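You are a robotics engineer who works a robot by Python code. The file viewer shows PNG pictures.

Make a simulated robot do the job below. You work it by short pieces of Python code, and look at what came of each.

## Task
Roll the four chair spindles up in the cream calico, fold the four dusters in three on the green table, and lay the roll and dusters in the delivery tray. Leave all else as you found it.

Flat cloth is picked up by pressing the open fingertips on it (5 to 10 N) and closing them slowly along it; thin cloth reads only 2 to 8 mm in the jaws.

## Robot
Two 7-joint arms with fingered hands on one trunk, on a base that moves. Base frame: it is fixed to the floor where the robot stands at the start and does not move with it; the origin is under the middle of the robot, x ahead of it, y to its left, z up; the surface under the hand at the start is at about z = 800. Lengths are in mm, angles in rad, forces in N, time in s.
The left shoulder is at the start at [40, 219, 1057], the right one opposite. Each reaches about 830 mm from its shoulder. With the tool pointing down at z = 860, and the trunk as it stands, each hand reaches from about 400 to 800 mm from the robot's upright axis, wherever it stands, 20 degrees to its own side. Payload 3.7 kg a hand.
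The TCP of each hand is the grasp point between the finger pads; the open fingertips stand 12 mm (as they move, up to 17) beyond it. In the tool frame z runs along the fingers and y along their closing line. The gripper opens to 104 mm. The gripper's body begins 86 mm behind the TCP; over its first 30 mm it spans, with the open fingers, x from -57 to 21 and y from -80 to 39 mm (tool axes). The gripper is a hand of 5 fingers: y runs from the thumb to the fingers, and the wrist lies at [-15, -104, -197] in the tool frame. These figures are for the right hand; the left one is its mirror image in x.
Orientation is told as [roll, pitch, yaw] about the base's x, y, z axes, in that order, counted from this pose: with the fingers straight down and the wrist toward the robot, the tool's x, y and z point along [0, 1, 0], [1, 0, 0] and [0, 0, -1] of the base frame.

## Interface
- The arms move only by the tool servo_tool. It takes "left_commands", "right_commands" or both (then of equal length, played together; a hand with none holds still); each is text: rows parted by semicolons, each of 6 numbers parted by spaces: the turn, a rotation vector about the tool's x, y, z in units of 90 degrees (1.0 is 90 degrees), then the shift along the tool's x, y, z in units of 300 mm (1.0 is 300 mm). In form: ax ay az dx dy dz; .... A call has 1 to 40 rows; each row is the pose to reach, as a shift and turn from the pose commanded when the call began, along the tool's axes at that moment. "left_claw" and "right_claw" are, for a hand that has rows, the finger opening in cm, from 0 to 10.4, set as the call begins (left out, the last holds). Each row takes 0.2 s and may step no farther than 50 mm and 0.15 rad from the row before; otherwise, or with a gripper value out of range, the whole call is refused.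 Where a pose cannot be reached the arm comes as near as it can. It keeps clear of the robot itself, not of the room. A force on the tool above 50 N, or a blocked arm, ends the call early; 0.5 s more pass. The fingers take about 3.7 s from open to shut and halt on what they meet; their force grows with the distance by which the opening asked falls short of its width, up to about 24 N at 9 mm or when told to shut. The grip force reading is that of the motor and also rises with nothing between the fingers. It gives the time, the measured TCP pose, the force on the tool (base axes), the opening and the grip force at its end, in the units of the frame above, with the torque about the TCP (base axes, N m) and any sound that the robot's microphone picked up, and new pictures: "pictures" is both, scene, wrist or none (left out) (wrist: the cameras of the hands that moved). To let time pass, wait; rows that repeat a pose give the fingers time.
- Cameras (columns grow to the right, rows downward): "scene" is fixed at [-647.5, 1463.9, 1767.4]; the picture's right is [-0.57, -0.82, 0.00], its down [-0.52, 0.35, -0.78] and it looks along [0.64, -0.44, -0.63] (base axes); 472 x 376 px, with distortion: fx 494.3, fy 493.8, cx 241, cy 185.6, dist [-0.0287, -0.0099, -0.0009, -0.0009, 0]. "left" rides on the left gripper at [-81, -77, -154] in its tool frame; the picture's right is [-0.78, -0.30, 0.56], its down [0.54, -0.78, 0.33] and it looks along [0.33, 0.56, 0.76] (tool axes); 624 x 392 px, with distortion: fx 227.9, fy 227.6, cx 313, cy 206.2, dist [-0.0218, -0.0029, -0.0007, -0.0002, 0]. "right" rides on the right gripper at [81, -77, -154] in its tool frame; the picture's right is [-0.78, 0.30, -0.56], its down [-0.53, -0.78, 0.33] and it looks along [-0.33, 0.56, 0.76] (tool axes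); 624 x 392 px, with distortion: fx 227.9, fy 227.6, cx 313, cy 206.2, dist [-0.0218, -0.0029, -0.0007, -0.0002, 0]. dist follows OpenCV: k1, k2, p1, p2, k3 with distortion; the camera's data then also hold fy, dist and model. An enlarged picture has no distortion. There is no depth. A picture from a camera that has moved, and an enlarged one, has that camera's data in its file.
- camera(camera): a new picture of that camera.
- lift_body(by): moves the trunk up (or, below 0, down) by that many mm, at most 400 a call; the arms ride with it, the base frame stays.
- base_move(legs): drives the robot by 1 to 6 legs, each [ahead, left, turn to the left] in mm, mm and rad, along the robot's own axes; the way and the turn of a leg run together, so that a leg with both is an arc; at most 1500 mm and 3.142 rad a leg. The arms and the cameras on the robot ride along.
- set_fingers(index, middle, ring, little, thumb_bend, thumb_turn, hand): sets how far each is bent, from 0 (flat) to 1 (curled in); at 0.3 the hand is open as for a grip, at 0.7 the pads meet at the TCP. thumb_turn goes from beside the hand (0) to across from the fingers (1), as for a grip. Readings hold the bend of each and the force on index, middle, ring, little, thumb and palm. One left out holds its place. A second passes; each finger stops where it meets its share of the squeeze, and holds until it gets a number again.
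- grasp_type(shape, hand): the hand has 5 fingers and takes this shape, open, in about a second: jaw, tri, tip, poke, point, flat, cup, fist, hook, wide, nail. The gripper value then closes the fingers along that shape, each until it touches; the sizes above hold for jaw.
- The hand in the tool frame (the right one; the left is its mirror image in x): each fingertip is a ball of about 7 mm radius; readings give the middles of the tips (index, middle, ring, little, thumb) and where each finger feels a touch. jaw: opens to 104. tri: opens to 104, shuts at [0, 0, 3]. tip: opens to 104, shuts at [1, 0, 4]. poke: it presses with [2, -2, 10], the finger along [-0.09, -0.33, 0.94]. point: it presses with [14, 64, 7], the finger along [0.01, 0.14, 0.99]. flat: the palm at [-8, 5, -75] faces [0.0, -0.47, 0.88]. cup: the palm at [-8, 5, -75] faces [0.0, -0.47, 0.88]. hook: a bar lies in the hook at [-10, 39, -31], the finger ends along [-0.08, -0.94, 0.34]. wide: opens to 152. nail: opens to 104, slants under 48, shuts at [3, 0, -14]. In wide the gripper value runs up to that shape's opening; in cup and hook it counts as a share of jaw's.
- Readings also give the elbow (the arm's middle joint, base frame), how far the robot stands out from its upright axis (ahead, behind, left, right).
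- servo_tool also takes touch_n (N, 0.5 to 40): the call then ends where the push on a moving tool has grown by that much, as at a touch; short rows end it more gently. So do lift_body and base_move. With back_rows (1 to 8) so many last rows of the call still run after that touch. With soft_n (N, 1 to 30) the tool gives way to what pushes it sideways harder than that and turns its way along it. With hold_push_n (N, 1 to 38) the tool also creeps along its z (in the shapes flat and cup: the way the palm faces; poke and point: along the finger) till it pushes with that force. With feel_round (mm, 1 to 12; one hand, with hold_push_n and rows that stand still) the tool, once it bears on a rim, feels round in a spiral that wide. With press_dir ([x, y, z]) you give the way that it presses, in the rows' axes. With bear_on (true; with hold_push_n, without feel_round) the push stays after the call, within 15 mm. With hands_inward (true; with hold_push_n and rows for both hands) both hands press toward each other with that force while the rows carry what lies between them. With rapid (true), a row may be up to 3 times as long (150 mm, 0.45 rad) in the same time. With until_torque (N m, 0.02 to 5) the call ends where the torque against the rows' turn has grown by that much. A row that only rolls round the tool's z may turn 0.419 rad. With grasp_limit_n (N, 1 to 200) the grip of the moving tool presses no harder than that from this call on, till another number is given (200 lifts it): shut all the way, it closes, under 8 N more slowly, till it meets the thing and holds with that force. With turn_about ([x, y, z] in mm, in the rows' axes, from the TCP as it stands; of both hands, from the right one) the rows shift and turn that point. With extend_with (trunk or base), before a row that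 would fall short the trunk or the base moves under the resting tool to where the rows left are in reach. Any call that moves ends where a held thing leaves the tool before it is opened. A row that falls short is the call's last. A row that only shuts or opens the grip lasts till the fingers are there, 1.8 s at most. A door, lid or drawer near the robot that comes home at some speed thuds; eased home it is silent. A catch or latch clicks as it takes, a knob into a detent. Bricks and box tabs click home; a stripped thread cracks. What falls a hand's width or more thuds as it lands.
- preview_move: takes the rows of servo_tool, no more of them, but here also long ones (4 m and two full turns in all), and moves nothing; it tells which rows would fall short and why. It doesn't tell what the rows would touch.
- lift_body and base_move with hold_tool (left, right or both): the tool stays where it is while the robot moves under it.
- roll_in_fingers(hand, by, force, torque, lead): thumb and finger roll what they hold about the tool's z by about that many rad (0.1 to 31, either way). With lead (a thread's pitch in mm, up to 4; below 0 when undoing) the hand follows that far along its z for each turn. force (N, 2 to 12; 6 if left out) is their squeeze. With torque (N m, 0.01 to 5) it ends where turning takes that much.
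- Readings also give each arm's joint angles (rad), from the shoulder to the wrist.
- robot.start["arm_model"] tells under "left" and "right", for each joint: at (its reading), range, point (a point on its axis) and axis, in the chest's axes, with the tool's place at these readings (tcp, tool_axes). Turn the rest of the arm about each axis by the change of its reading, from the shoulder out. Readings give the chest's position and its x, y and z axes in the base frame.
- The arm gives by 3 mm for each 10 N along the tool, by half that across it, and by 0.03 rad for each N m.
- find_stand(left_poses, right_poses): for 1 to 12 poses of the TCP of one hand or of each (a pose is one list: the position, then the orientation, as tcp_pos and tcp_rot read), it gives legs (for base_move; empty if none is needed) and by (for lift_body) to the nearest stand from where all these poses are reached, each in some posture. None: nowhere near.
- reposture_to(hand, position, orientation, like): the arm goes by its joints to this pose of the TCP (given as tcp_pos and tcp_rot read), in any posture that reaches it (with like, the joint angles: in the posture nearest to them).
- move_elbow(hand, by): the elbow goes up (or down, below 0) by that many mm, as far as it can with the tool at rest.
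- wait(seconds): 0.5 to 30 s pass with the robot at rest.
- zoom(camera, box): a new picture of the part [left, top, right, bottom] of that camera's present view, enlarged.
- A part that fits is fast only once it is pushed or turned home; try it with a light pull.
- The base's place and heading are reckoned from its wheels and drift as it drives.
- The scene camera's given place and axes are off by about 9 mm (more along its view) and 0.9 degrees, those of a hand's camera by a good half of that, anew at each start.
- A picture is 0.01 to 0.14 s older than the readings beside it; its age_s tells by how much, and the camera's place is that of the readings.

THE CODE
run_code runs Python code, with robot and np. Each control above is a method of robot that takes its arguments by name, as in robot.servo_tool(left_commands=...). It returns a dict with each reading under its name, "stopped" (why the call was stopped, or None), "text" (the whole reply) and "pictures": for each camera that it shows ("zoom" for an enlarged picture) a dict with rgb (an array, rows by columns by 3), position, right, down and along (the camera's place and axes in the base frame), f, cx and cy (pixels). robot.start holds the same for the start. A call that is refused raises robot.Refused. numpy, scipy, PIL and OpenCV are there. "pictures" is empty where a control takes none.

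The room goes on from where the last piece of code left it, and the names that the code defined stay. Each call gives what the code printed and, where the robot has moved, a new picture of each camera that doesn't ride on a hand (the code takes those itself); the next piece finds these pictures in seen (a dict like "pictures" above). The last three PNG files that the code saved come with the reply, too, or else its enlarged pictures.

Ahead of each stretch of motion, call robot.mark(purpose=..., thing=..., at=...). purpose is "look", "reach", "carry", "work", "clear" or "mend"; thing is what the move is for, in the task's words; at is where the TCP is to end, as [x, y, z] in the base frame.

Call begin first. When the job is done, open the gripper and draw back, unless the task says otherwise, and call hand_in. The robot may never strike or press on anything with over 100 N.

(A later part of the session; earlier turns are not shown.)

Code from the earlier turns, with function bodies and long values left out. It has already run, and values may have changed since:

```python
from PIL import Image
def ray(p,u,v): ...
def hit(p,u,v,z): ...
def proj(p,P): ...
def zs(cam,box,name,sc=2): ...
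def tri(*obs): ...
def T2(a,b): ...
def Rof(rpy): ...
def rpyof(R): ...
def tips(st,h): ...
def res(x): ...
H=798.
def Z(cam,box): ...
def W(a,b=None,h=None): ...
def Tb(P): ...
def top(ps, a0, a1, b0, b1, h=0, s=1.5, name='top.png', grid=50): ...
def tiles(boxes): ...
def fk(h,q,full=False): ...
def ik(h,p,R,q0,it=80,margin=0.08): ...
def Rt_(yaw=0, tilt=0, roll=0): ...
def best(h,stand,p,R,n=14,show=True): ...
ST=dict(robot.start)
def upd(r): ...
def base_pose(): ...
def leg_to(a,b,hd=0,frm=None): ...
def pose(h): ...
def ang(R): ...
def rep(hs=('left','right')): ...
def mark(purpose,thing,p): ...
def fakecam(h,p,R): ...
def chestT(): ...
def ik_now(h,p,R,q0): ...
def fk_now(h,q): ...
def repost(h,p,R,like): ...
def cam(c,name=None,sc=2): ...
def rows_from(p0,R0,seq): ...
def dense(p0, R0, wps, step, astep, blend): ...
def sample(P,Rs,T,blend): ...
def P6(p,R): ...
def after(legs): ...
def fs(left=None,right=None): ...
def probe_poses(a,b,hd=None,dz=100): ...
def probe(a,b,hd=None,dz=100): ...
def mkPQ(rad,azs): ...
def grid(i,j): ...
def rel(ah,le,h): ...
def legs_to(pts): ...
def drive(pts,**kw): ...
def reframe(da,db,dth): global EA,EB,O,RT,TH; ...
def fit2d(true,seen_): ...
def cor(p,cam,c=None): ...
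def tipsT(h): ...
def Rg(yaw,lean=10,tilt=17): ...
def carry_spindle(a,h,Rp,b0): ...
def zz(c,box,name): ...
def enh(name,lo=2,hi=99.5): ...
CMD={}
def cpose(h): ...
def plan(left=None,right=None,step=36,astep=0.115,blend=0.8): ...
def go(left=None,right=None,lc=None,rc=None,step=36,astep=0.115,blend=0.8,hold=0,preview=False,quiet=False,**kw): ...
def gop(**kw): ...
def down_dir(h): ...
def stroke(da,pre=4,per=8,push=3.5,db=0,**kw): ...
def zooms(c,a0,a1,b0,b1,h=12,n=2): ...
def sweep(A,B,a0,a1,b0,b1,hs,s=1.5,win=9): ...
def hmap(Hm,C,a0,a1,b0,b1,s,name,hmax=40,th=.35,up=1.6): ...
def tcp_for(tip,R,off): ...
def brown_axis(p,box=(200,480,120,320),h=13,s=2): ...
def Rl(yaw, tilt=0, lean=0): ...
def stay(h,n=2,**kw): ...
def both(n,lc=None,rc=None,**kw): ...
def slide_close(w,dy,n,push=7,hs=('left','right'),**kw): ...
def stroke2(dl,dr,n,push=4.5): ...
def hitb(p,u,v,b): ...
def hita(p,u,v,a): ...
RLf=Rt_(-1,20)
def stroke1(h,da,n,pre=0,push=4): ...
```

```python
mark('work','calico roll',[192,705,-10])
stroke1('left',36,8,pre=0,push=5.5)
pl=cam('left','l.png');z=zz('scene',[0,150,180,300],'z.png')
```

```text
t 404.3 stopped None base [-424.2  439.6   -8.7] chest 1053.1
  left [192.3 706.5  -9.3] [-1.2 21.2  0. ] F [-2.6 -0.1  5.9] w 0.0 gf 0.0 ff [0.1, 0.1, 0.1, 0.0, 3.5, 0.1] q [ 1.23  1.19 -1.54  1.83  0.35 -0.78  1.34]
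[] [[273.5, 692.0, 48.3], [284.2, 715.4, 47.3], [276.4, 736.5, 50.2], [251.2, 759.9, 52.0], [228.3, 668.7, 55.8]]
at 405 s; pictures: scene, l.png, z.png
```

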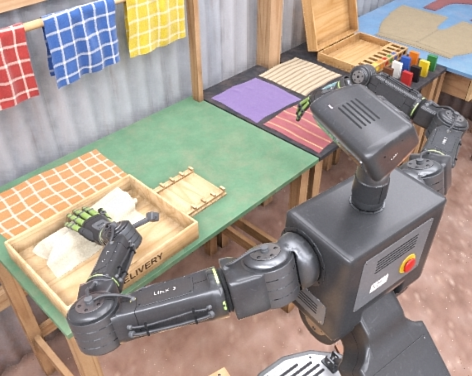

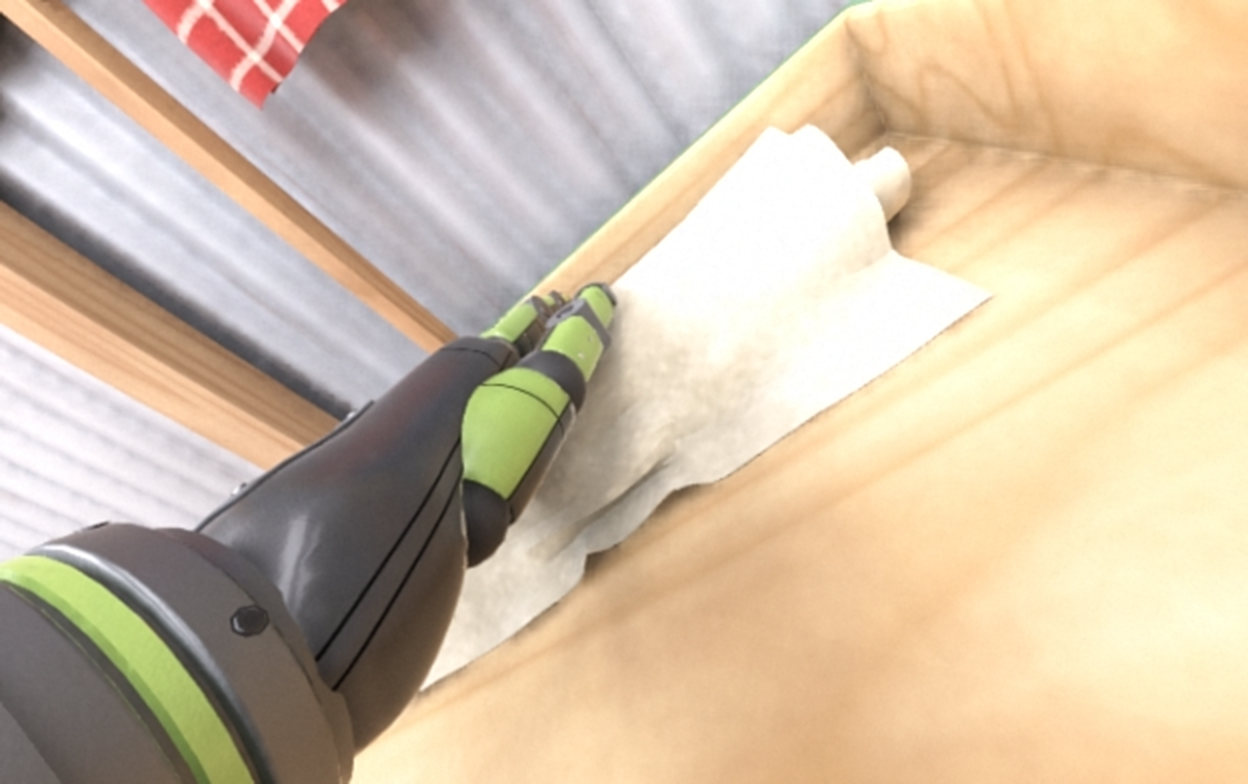

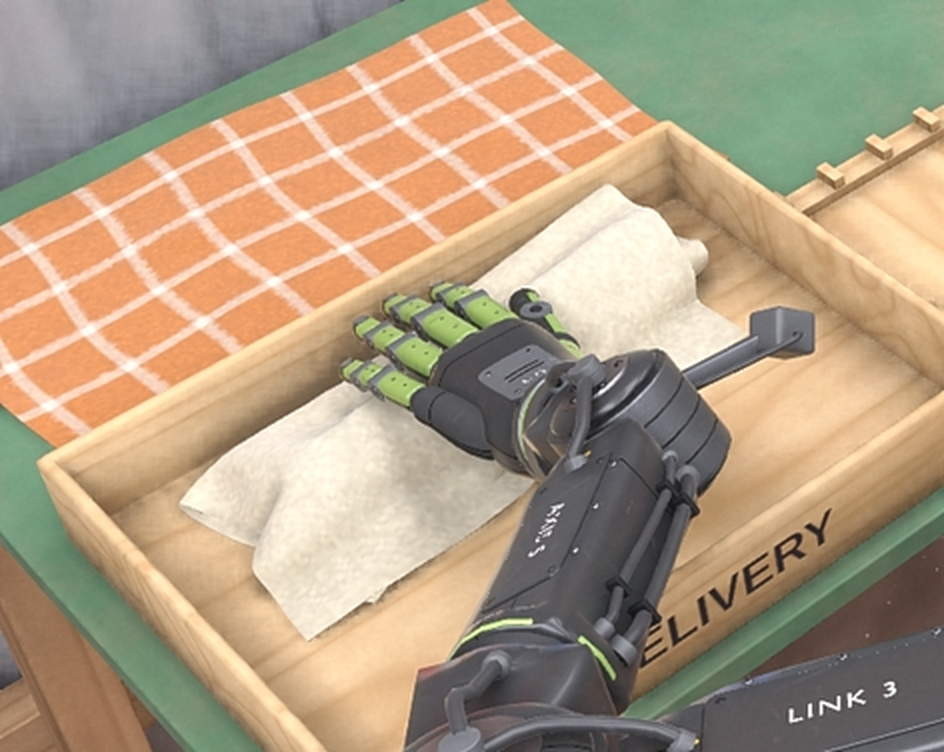

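```python
pL,RL=pose('left')
Rd=Rt_(-1,-15)
mark('mend','calico roll',[72,712,80])
r=gop(left=[(pL+[-6,0,22],RL,16),([150,708,55],Rt_(-1,8)),([80,712,78],Rd)])
print(tipsT('left').round(1))
pl=cam('left','l.png');z=zz('scene',[0,150,180,300],'z.png');z1=zz('scene',[25,215,85,280],'z1.png');enh('z1.png')
```

```text
9 rows; every row is in reach
t 408.2 stopped None base [-424.2  439.6   -8.7] chest 1053.5
  left [ 81.5 710.4  77.4] [ -0.8 -16.1  -0. ] F [ 0.2  0.2 -0.6] w 0.0 gf 0.1 ff [0.1, 0.0, 0.1, 0.0, 0.0, 0.0] q [ 1.6   1.21 -1.47  1.85  1.36 -1.43  0.78]
[[181.1 696.1  73.8]
 [188.9 719.6  66.9]
 [184.4 740.7  74.2]
 [165.4 763.8  91.2]
 [148.4 668.5 107.5]]
at 410 s; pictures: scene, l.png, z.png, z1.png
```

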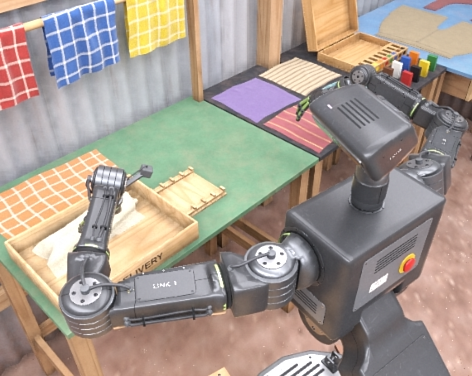

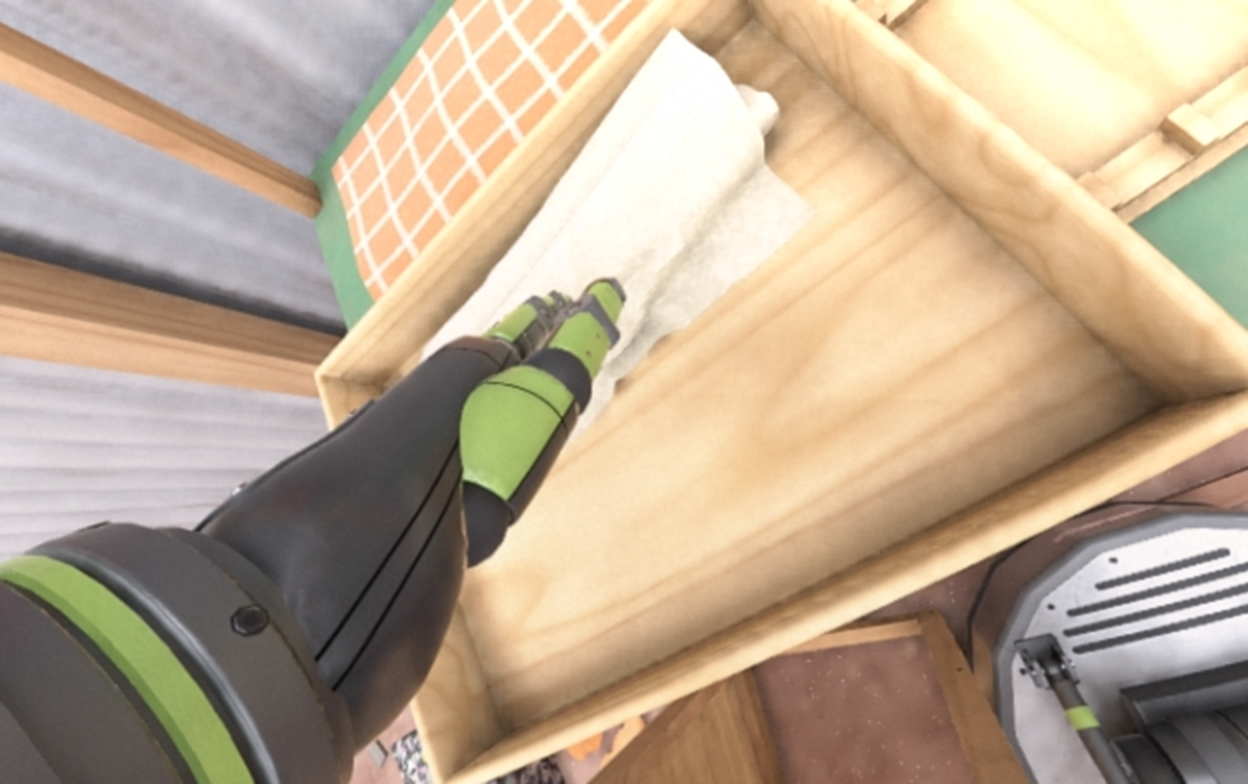

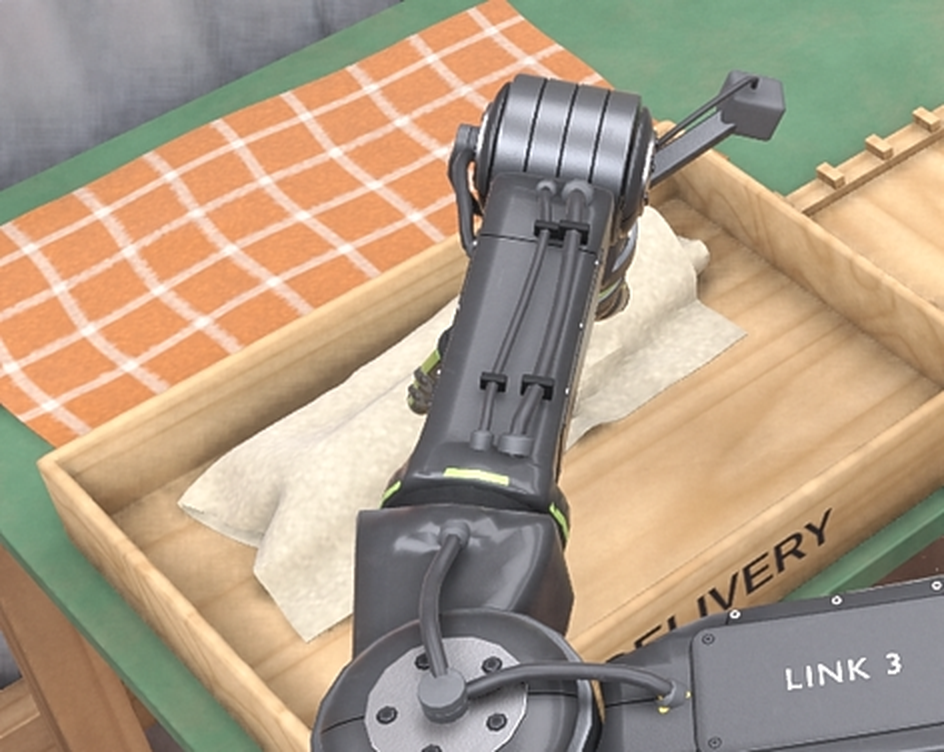

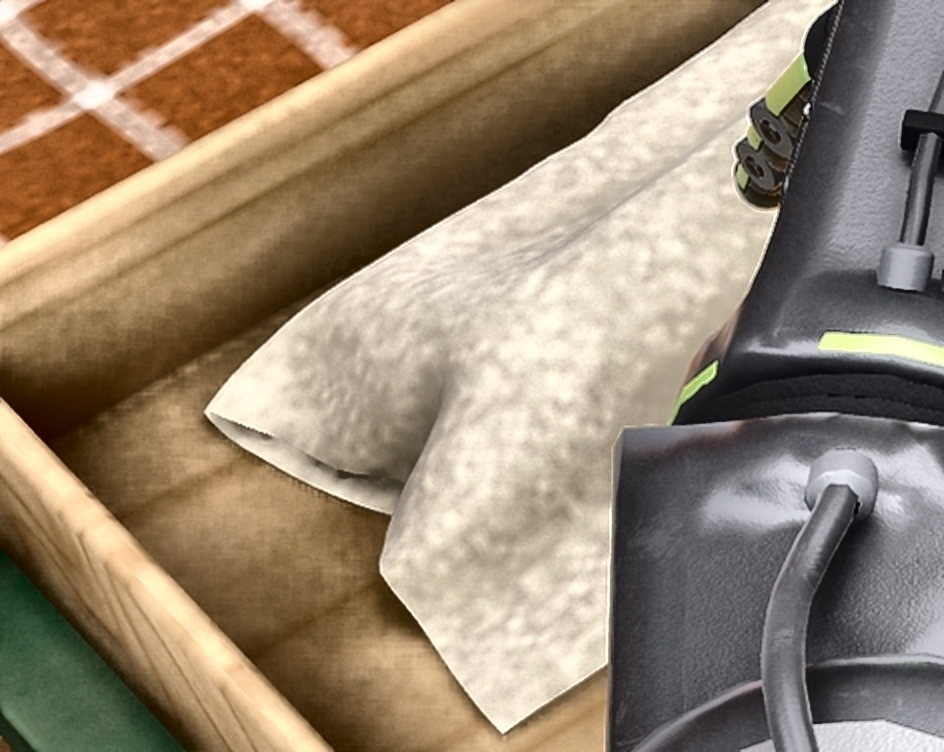

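```python
A=zooms('left',120,310,540,900,25)
top(A,90,330,520,920,10,2.3,'t1.png');enh('t1.png')
z=zz('scene',[20,180,160,290],'z.png');top([z],90,330,520,920,10,2.3,'t2.png');enh('t2.png')
Image.fromarray(np.vstack([np.array(Image.open('t1.png')),np.array(Image.open('t2.png'))])).save('top.png')
z2=zz('left',[300,0,430,130],'z2.png');enh('z2.png')
FL=Z('left',[300,240,624,392]);FLp=pl
```

```text
at 416 s; pictures: t2.png, top.png, z2.png
```

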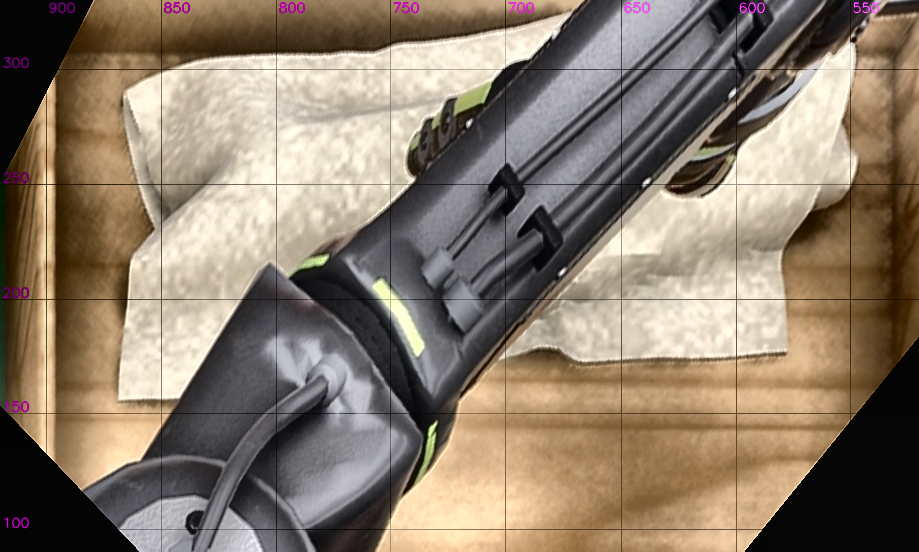

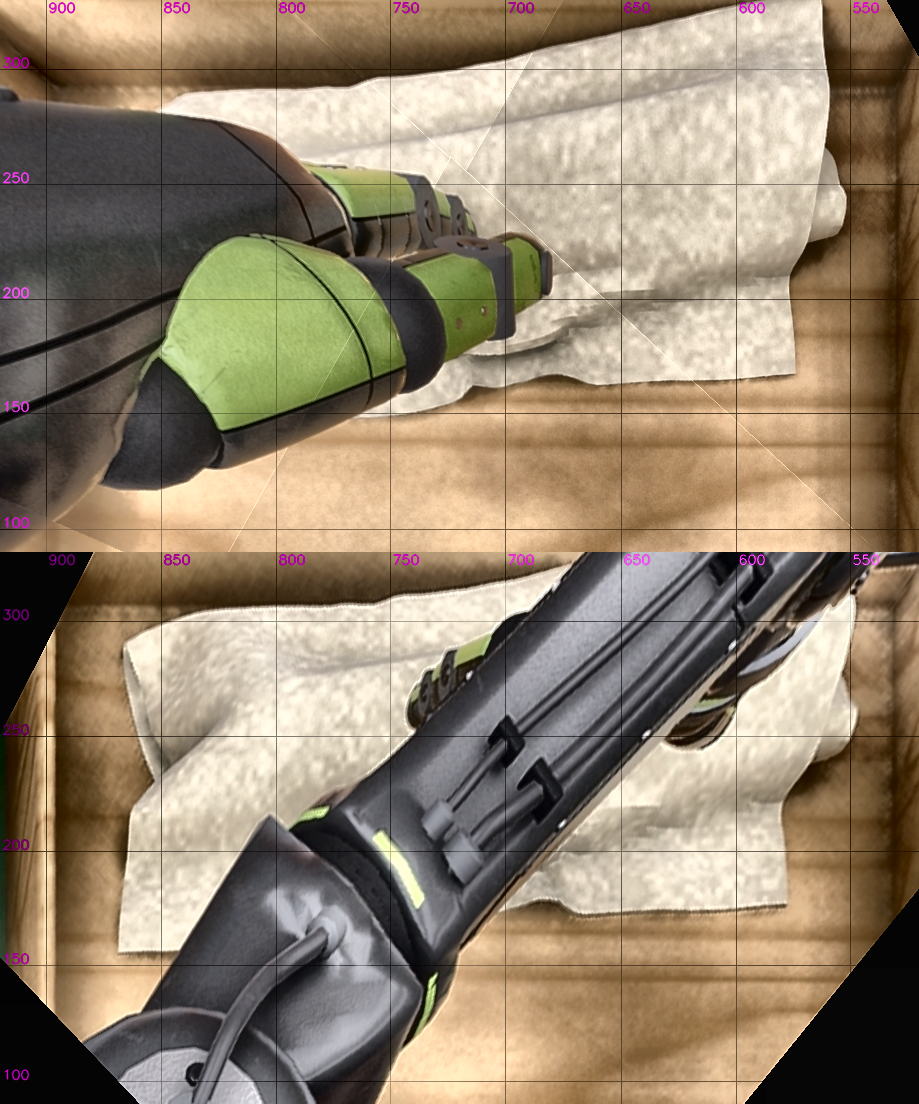

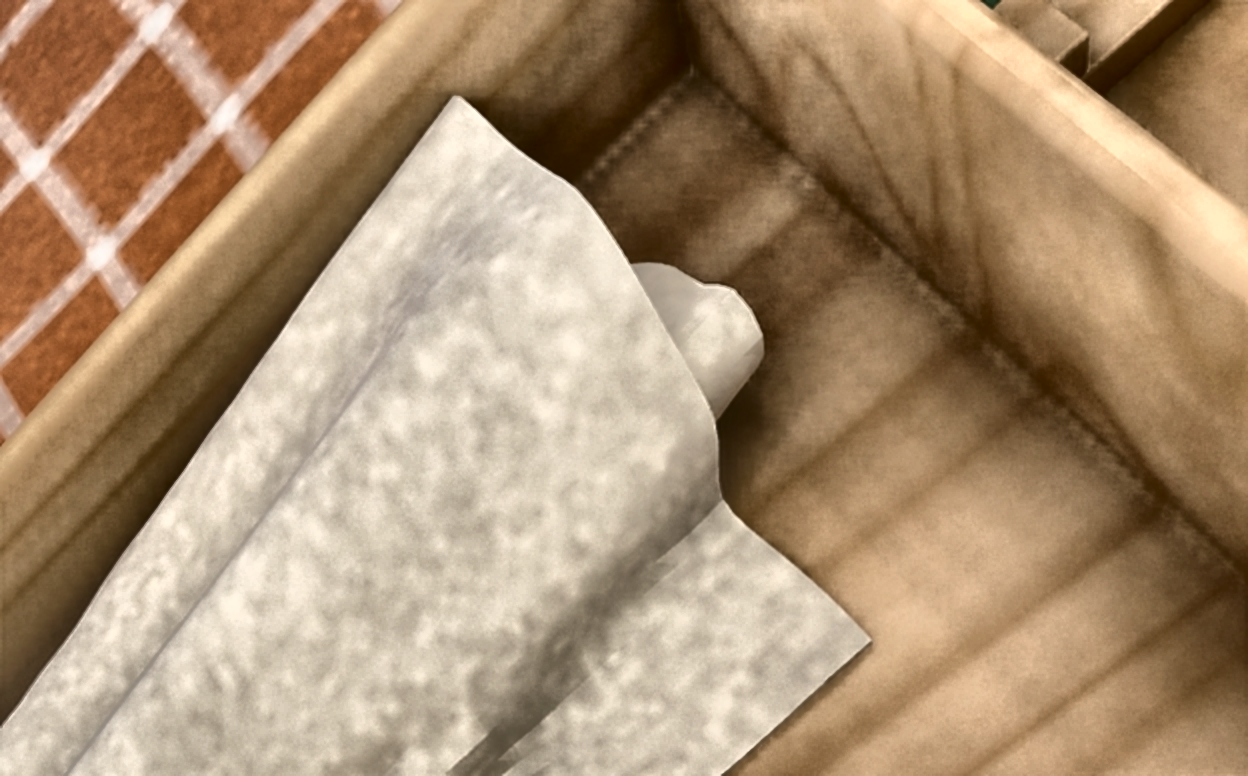

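```python
import inspect
rep(['left','right'])
pl=cam('left','l.png'); ps=cam('scene','s.png'); pr=cam('right','r.png')
import time
```

```text
t 408.2 stopped None base [-424.2  439.6   -8.7] chest 1053.5
  left [ 81.5 710.4  77.4] [ -0.8 -16.1  -0. ] F [ 0.2  0.2 -0.6] w 0.0 gf 0.1 ff [0.1, 0.0, 0.1, 0.0, 0.0, 0.0] q [ 1.6   1.21 -1.47  1.85  1.36 -1.43  0.78]
  right [ 54.4 -44.6  89. ] [22.   5.6  0.1] F [-0.  -0.2 -0.2] w 95.2 gf 0.1 ff [0.1, 0.0, 0.0, 0.1, 0.1, 0.0] q [ 1.24  1.21 -1.05  1.41  1.71 -1.07 -0.43]
at 420 s; pictures: l.png, s.png, r.png
```

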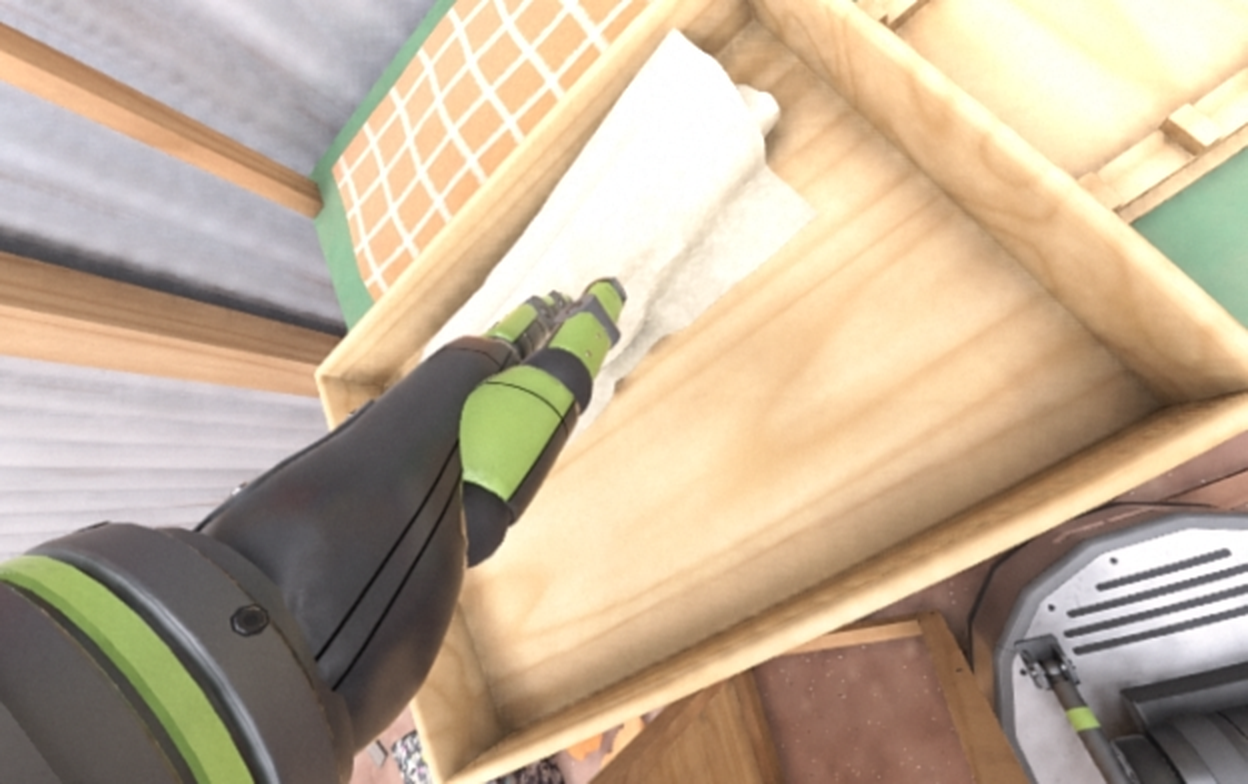

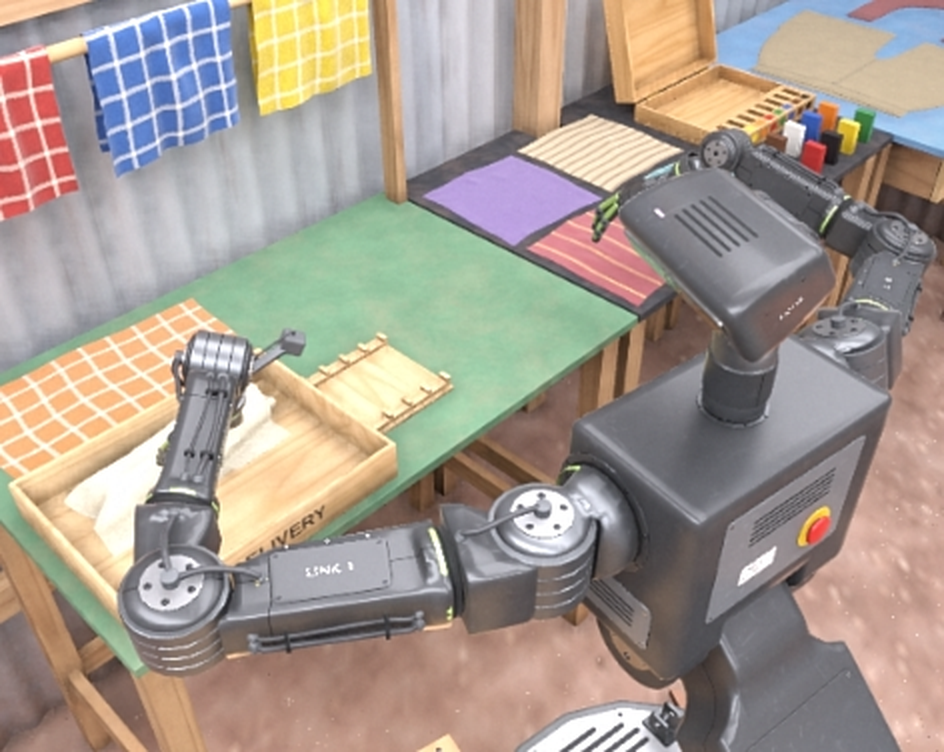

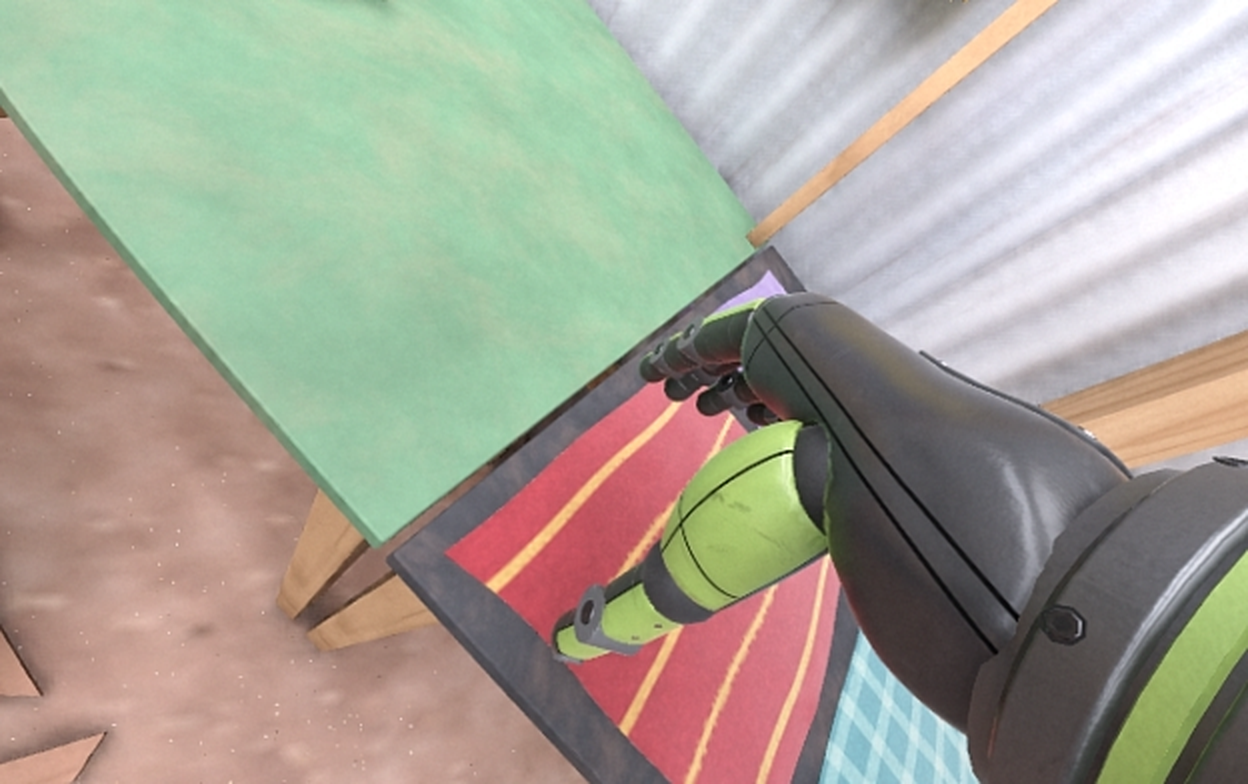

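```python
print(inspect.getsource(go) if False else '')
z1=zz('left',[230,0,430,200],'z1.png')
z2=zz('scene',[10,170,170,300],'z2.png')
t=top([pl],0,340,500,930,h=12,s=2.2,name='top.png')
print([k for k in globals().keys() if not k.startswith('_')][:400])
```

```text
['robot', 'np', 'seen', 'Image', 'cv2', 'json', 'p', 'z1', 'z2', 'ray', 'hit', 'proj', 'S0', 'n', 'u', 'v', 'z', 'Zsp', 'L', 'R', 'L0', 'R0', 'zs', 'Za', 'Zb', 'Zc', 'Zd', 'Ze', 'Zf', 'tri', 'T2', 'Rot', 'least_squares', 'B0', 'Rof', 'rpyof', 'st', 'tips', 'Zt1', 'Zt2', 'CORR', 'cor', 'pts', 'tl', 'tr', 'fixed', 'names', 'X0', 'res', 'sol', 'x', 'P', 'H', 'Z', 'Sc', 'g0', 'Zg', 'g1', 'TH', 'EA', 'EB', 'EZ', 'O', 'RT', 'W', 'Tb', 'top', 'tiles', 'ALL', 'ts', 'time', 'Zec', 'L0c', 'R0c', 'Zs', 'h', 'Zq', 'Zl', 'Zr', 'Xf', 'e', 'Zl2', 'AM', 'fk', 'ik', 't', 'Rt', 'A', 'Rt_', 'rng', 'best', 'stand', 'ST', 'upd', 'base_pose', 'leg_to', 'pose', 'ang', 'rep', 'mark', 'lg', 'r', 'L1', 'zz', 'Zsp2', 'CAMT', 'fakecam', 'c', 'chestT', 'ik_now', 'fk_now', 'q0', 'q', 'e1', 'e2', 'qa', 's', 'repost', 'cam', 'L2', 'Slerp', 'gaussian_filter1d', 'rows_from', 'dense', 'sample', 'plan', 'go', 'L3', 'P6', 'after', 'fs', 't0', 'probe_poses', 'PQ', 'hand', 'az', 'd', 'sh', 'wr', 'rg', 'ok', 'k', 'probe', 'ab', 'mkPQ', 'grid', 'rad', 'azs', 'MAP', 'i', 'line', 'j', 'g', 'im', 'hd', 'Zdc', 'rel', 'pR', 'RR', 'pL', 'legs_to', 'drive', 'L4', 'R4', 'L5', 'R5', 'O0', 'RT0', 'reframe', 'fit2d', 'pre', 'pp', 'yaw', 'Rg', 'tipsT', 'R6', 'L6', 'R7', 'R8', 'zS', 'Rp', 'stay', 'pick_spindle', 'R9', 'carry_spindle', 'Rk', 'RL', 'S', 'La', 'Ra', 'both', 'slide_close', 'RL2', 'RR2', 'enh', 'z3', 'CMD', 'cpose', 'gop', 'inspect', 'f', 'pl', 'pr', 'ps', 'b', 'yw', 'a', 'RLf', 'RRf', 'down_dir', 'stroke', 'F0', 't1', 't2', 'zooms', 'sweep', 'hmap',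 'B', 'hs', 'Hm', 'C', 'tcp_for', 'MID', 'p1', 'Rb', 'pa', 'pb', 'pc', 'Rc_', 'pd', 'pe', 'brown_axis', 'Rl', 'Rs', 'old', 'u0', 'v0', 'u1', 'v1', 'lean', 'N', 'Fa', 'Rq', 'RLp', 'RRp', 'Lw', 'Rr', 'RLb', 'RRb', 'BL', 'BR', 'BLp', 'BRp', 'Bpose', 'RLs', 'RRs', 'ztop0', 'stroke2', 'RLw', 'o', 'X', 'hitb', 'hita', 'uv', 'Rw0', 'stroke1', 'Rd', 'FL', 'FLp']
at 423 s; pictures: z1.png, z2.png, top.png
```

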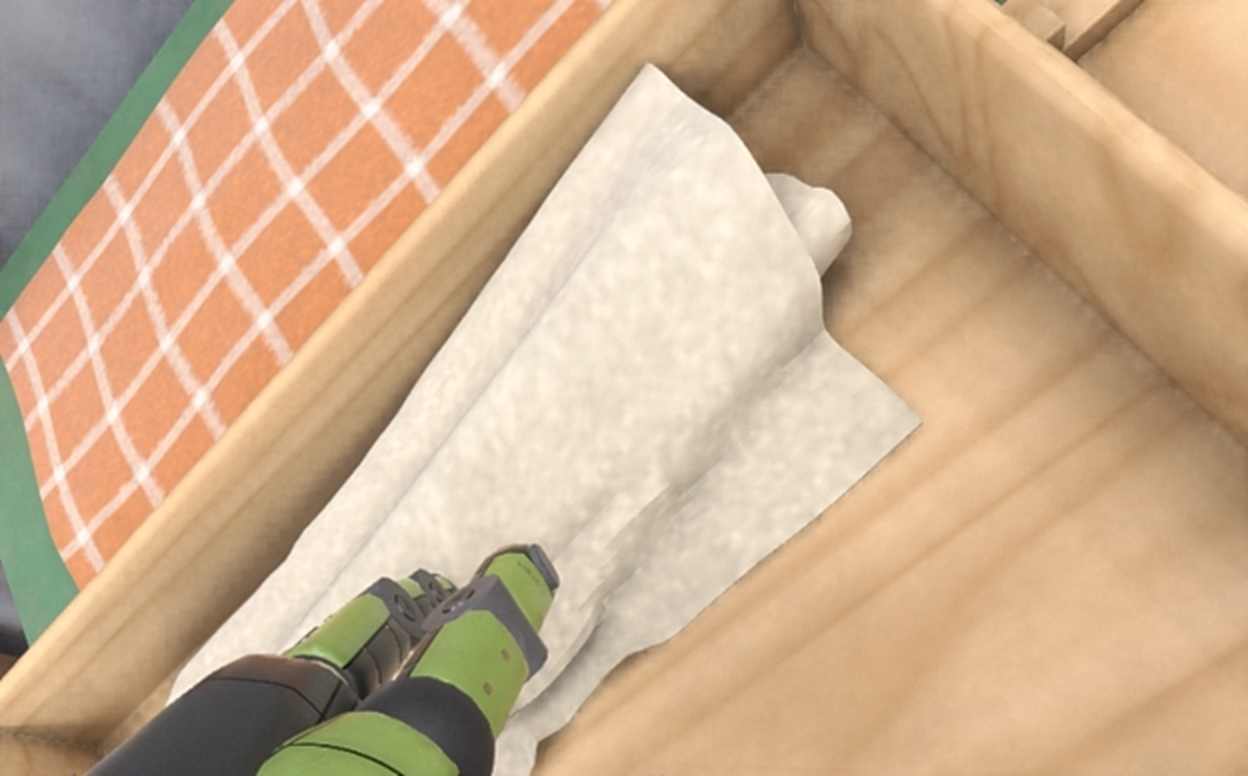

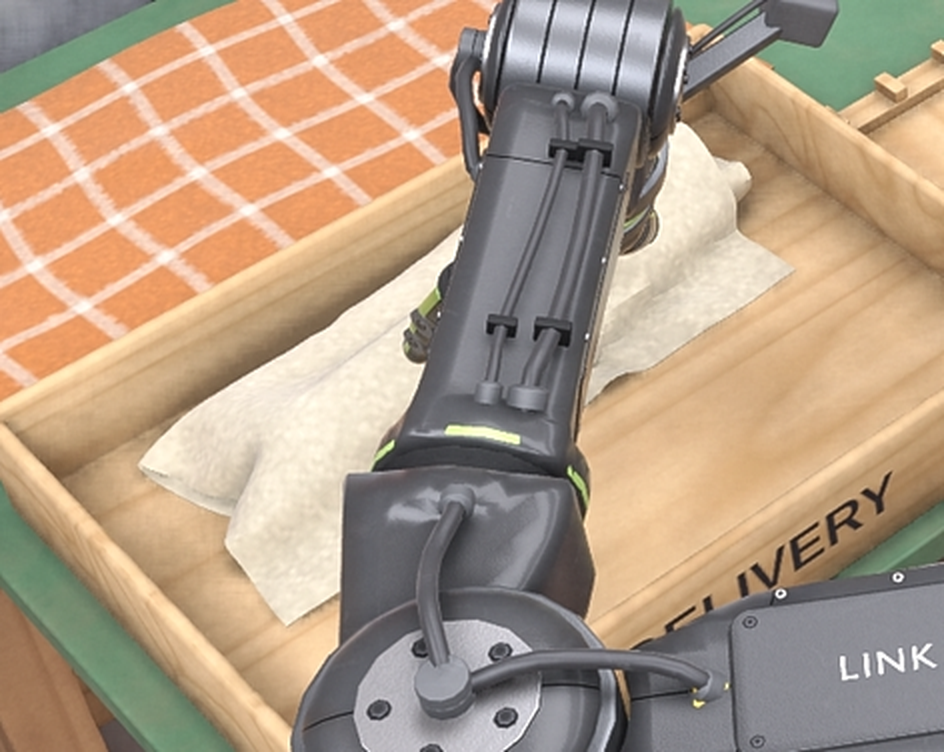

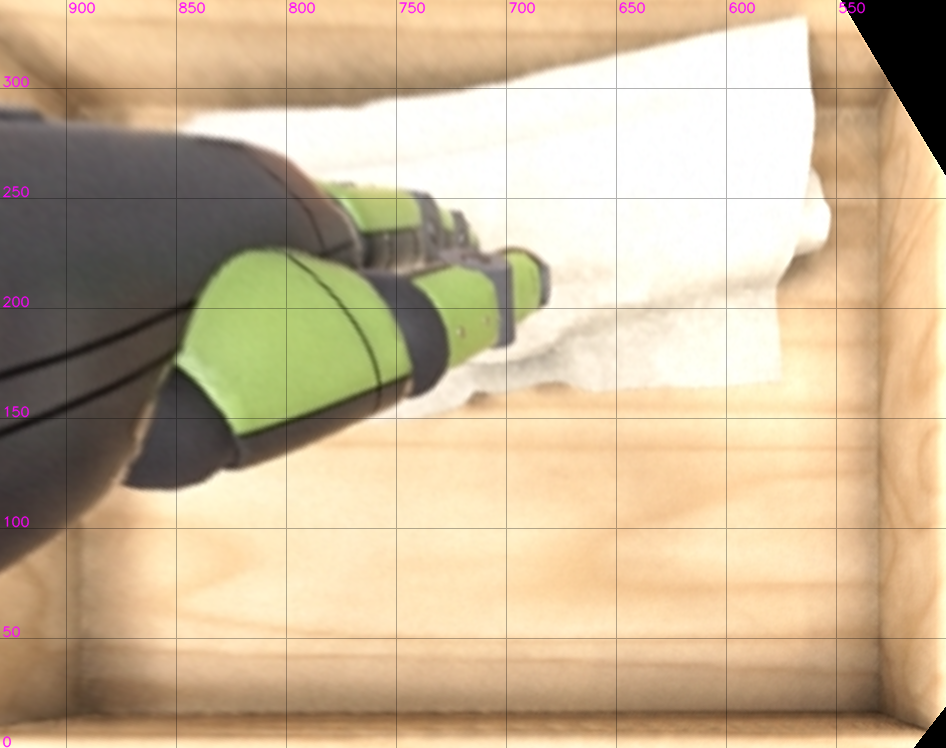

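```python
print(np.round(tipsT('left'),1))
import dis
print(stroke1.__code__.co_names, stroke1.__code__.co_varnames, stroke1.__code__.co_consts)
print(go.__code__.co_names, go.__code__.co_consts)
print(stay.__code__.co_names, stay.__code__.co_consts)
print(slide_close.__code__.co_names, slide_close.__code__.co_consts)
print(pose('left'))
for nm,(u,v) in dict(far_corner=(648,65),apr_corner=(920,423),apr_base=(826,330),edge1=(660,643),edge2=(545,740),flap=(850,215)).items():
    for hh in (10,25,40):
        print(nm,hh,np.round(Tb(hit(z1,u/2,v/2,H+hh)),0),end=' | ')
    print()
for nm,(u,v) in dict(farL=(140,465),nearL=(287,625),midL=(226,545),nL2=(235,513),apr_corner=(793,270),farR=(680,125)).items():
    for hh in (10,25,40):
        print(nm,hh,np.round(Tb(hit(z2,u/2,v/2,H+hh)),0),end=' | ')
    print()
```

```text
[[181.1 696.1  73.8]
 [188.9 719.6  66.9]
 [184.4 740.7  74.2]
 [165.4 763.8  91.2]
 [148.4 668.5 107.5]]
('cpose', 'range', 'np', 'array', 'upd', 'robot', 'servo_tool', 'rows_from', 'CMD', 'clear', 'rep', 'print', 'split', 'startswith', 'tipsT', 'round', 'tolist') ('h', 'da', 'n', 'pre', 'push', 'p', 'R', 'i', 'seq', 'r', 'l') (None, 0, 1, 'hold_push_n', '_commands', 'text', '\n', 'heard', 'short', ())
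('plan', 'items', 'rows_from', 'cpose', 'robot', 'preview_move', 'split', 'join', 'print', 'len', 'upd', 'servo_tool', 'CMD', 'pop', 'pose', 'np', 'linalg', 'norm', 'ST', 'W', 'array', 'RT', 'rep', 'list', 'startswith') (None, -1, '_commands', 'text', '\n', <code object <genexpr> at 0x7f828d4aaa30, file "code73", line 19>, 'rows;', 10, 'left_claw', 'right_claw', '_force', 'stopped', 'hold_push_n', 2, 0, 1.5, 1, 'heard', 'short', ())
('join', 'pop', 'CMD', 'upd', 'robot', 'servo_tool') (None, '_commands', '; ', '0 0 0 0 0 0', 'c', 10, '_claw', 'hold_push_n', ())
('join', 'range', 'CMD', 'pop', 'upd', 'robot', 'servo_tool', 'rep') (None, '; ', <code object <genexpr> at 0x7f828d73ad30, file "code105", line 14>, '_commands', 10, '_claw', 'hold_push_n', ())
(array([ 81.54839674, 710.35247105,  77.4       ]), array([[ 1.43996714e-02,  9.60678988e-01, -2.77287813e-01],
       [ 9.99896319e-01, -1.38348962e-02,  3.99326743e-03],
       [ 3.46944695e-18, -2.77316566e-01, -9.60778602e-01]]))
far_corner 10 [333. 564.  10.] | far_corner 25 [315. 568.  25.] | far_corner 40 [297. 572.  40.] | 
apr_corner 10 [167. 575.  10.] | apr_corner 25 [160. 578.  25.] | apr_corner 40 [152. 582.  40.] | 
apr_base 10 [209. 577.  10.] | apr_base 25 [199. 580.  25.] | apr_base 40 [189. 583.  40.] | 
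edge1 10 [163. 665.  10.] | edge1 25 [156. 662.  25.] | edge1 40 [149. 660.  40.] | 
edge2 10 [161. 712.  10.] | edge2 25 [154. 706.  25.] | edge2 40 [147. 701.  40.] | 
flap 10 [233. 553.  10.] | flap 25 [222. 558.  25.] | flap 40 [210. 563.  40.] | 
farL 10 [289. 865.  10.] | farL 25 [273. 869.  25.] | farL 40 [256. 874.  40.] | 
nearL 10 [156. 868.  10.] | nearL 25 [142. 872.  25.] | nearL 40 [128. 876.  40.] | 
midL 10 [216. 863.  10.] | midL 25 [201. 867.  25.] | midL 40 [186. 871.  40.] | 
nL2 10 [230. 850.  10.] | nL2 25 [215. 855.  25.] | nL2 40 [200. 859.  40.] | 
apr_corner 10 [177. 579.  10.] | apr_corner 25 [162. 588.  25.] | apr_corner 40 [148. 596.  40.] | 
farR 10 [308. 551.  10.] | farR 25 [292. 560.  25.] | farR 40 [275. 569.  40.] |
at 423 s; pictures: none, as the robot has not moved
```

```python
mark('work','calico roll: draw the outer end tight',[30,710,30])
Rd=Rt_(-1,-16)
r=go(left=[((72,710,50),Rd),((70,710,33),Rd,10)])
print(np.round(tipsT('left'),1))
r=stay('left',4,hold_push_n=3)
rep(['left']); print(np.round(tipsT('left'),1))
z1=zz('left',[230,0,430,200],'z1.png')
```

```text
t 424.0 stopped None base [-424.2  439.6   -8.7] chest 1053.5
  left [ 70.6 710.   32.2] [ -0.9 -16.    0. ] F [-0.3  0.1 -0.6] w 0.0 gf 0.0 ff [0.0, 0.0, 0.0, 0.1, 0.1, 0.0] q [ 1.5   1.24 -1.5   1.9   1.28 -1.33  0.83]
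[[170.1 695.7  28.8]
 [177.9 719.2  21.9]
 [173.5 740.2  29.2]
 [154.5 763.3  46.2]
 [137.4 668.1  62.4]]
t 425.4 stopped None base [-424.2  439.6   -8.7] chest 1053.5
  left [ 66.6 710.3  28.6] [ -0.8 -16.   -0. ] F [ 0.   0.1 -0.4] w 0.0 gf 0.0 ff [0.0, 0.1, 0.1, 0.1, 0.0, 0.0] q [ 1.49  1.25 -1.51  1.92  1.28 -1.32  0.84]
[[166.1 696.1  25.2]
 [173.9 719.6  18.3]
 [169.4 740.7  25.6]
 [150.3 763.8  42.6]
 [133.4 668.5  58.8]]
at 426 s; pictures: scene, z1.png
```

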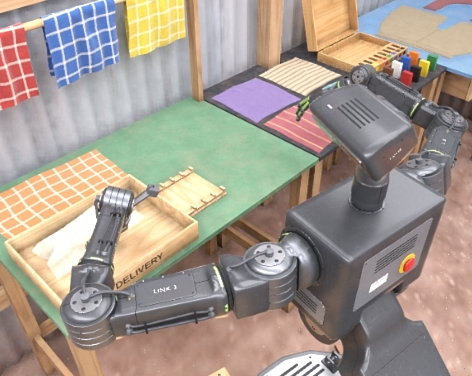

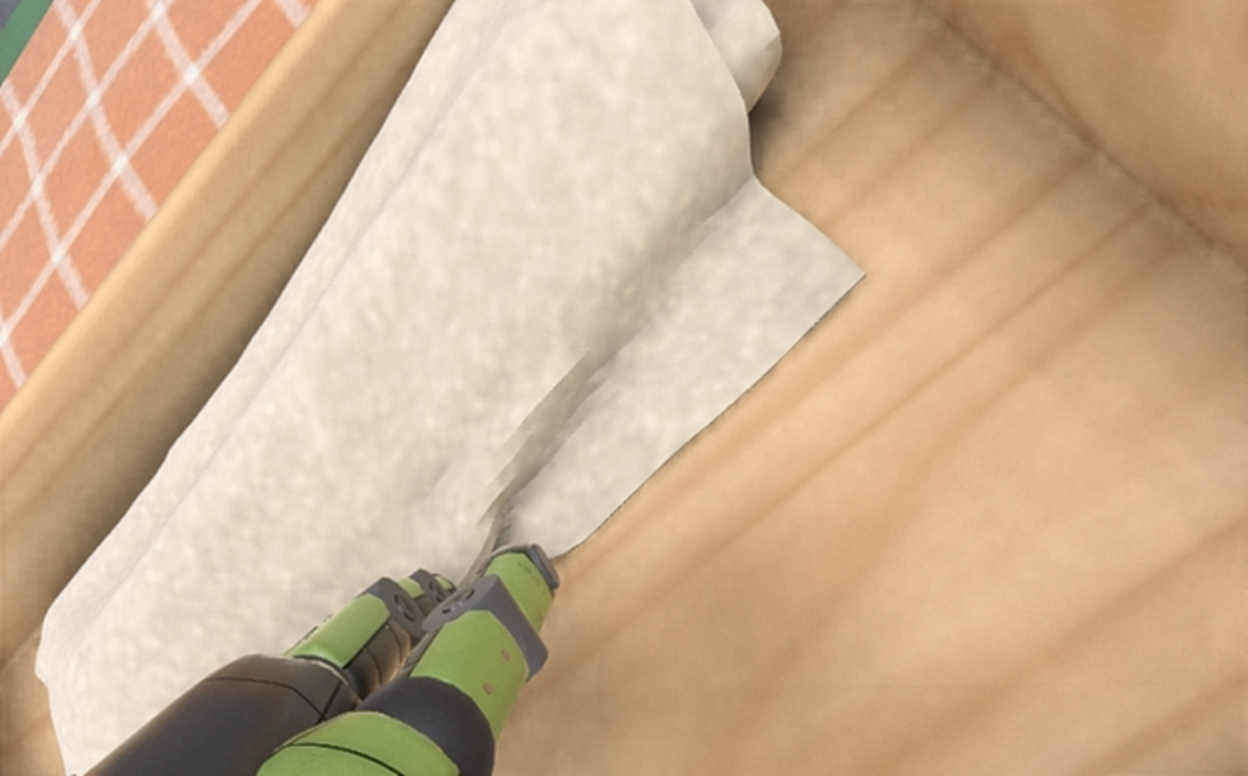

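```python
p,R=pose('left')
dn=(R.T@np.array([0,0,-1.])).tolist()
def rows_shift(h,ds):
    p,R=cpose(h)
    out=[]
    for d in ds:
        v=R.T@np.array(d,float)/300
        out.append('0 0 0 %.5f %.5f %.5f'%tuple(v))
    return '; '.join(out)
print(cpose('left')[0],dn)
ds=[(2,0,-1.5),(3,0,-2.5),(3,0,-2.5),(3,0,-2.5),(3,0,-2.5)]
r=robot.servo_tool(left_commands=rows_shift('left',ds),hold_push_n=3,press_dir=dn); upd(r); CMD.clear()
rep(['left']); print(np.round(tipsT('left'),1))
```

```text
[ 66.56528932 710.27189718  28.6       ] [0.0, 0.2753944551081661, 0.9613313133855966]
t 429.4 stopped None base [-424.2  439.6   -8.7] chest 1053.5
  left [ 69.9 710.3  22.4] [ -0.8 -15.4   0. ] F [-0.2 -0.2  2.7] w 0.0 gf 0.1 ff [0.0, 0.1, 0.0, 0.0, 0.0, 0.1] q [ 1.48  1.25 -1.51  1.91  1.26 -1.3   0.84]
[[169.5 696.1  20. ]
 [178.5 719.8  14.4]
 [172.8 740.7  20.4]
 [153.6 763.7  37.2]
 [136.5 668.5  53.3]]
at 430 s; pictures: scene
```

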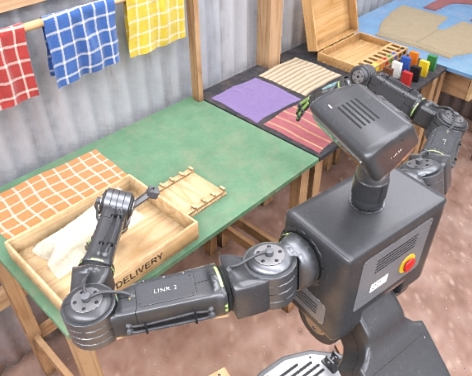

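```python
p,R=pose('left')
dn=(R.T@np.array([0,0,-1.])).tolist()
ds=[(-40*(i+1)/6,0,0) for i in range(6)]
r=robot.servo_tool(left_commands=rows_shift('left',ds),hold_push_n=3,press_dir=dn); upd(r); CMD.clear()
rep(['left']); print(np.round(tipsT('left'),1))
z1=zz('left',[200,0,420,200],'z1.png')
z2=zz('scene',[10,170,170,300],'z2.png')
```

```text
t 433.2 stopped None base [-424.2  439.6   -8.7] chest 1053.5
  left [ 30.6 710.1  22.3] [ -0.8 -15.4  -0.1] F [0.8 0.  3.2] w 0.0 gf 0.2 ff [0.1, 0.0, 0.0, 0.1, 0.0, 0.0] q [ 1.46  1.34 -1.5   2.07  1.24 -1.31  0.91]
[[130.2 696.   19.9]
 [139.1 719.6  14.3]
 [133.5 740.5  20.2]
 [114.3 763.6  37. ]
 [ 97.1 668.4  53.3]]
at 434 s; pictures: scene, z1.png, z2.png
```

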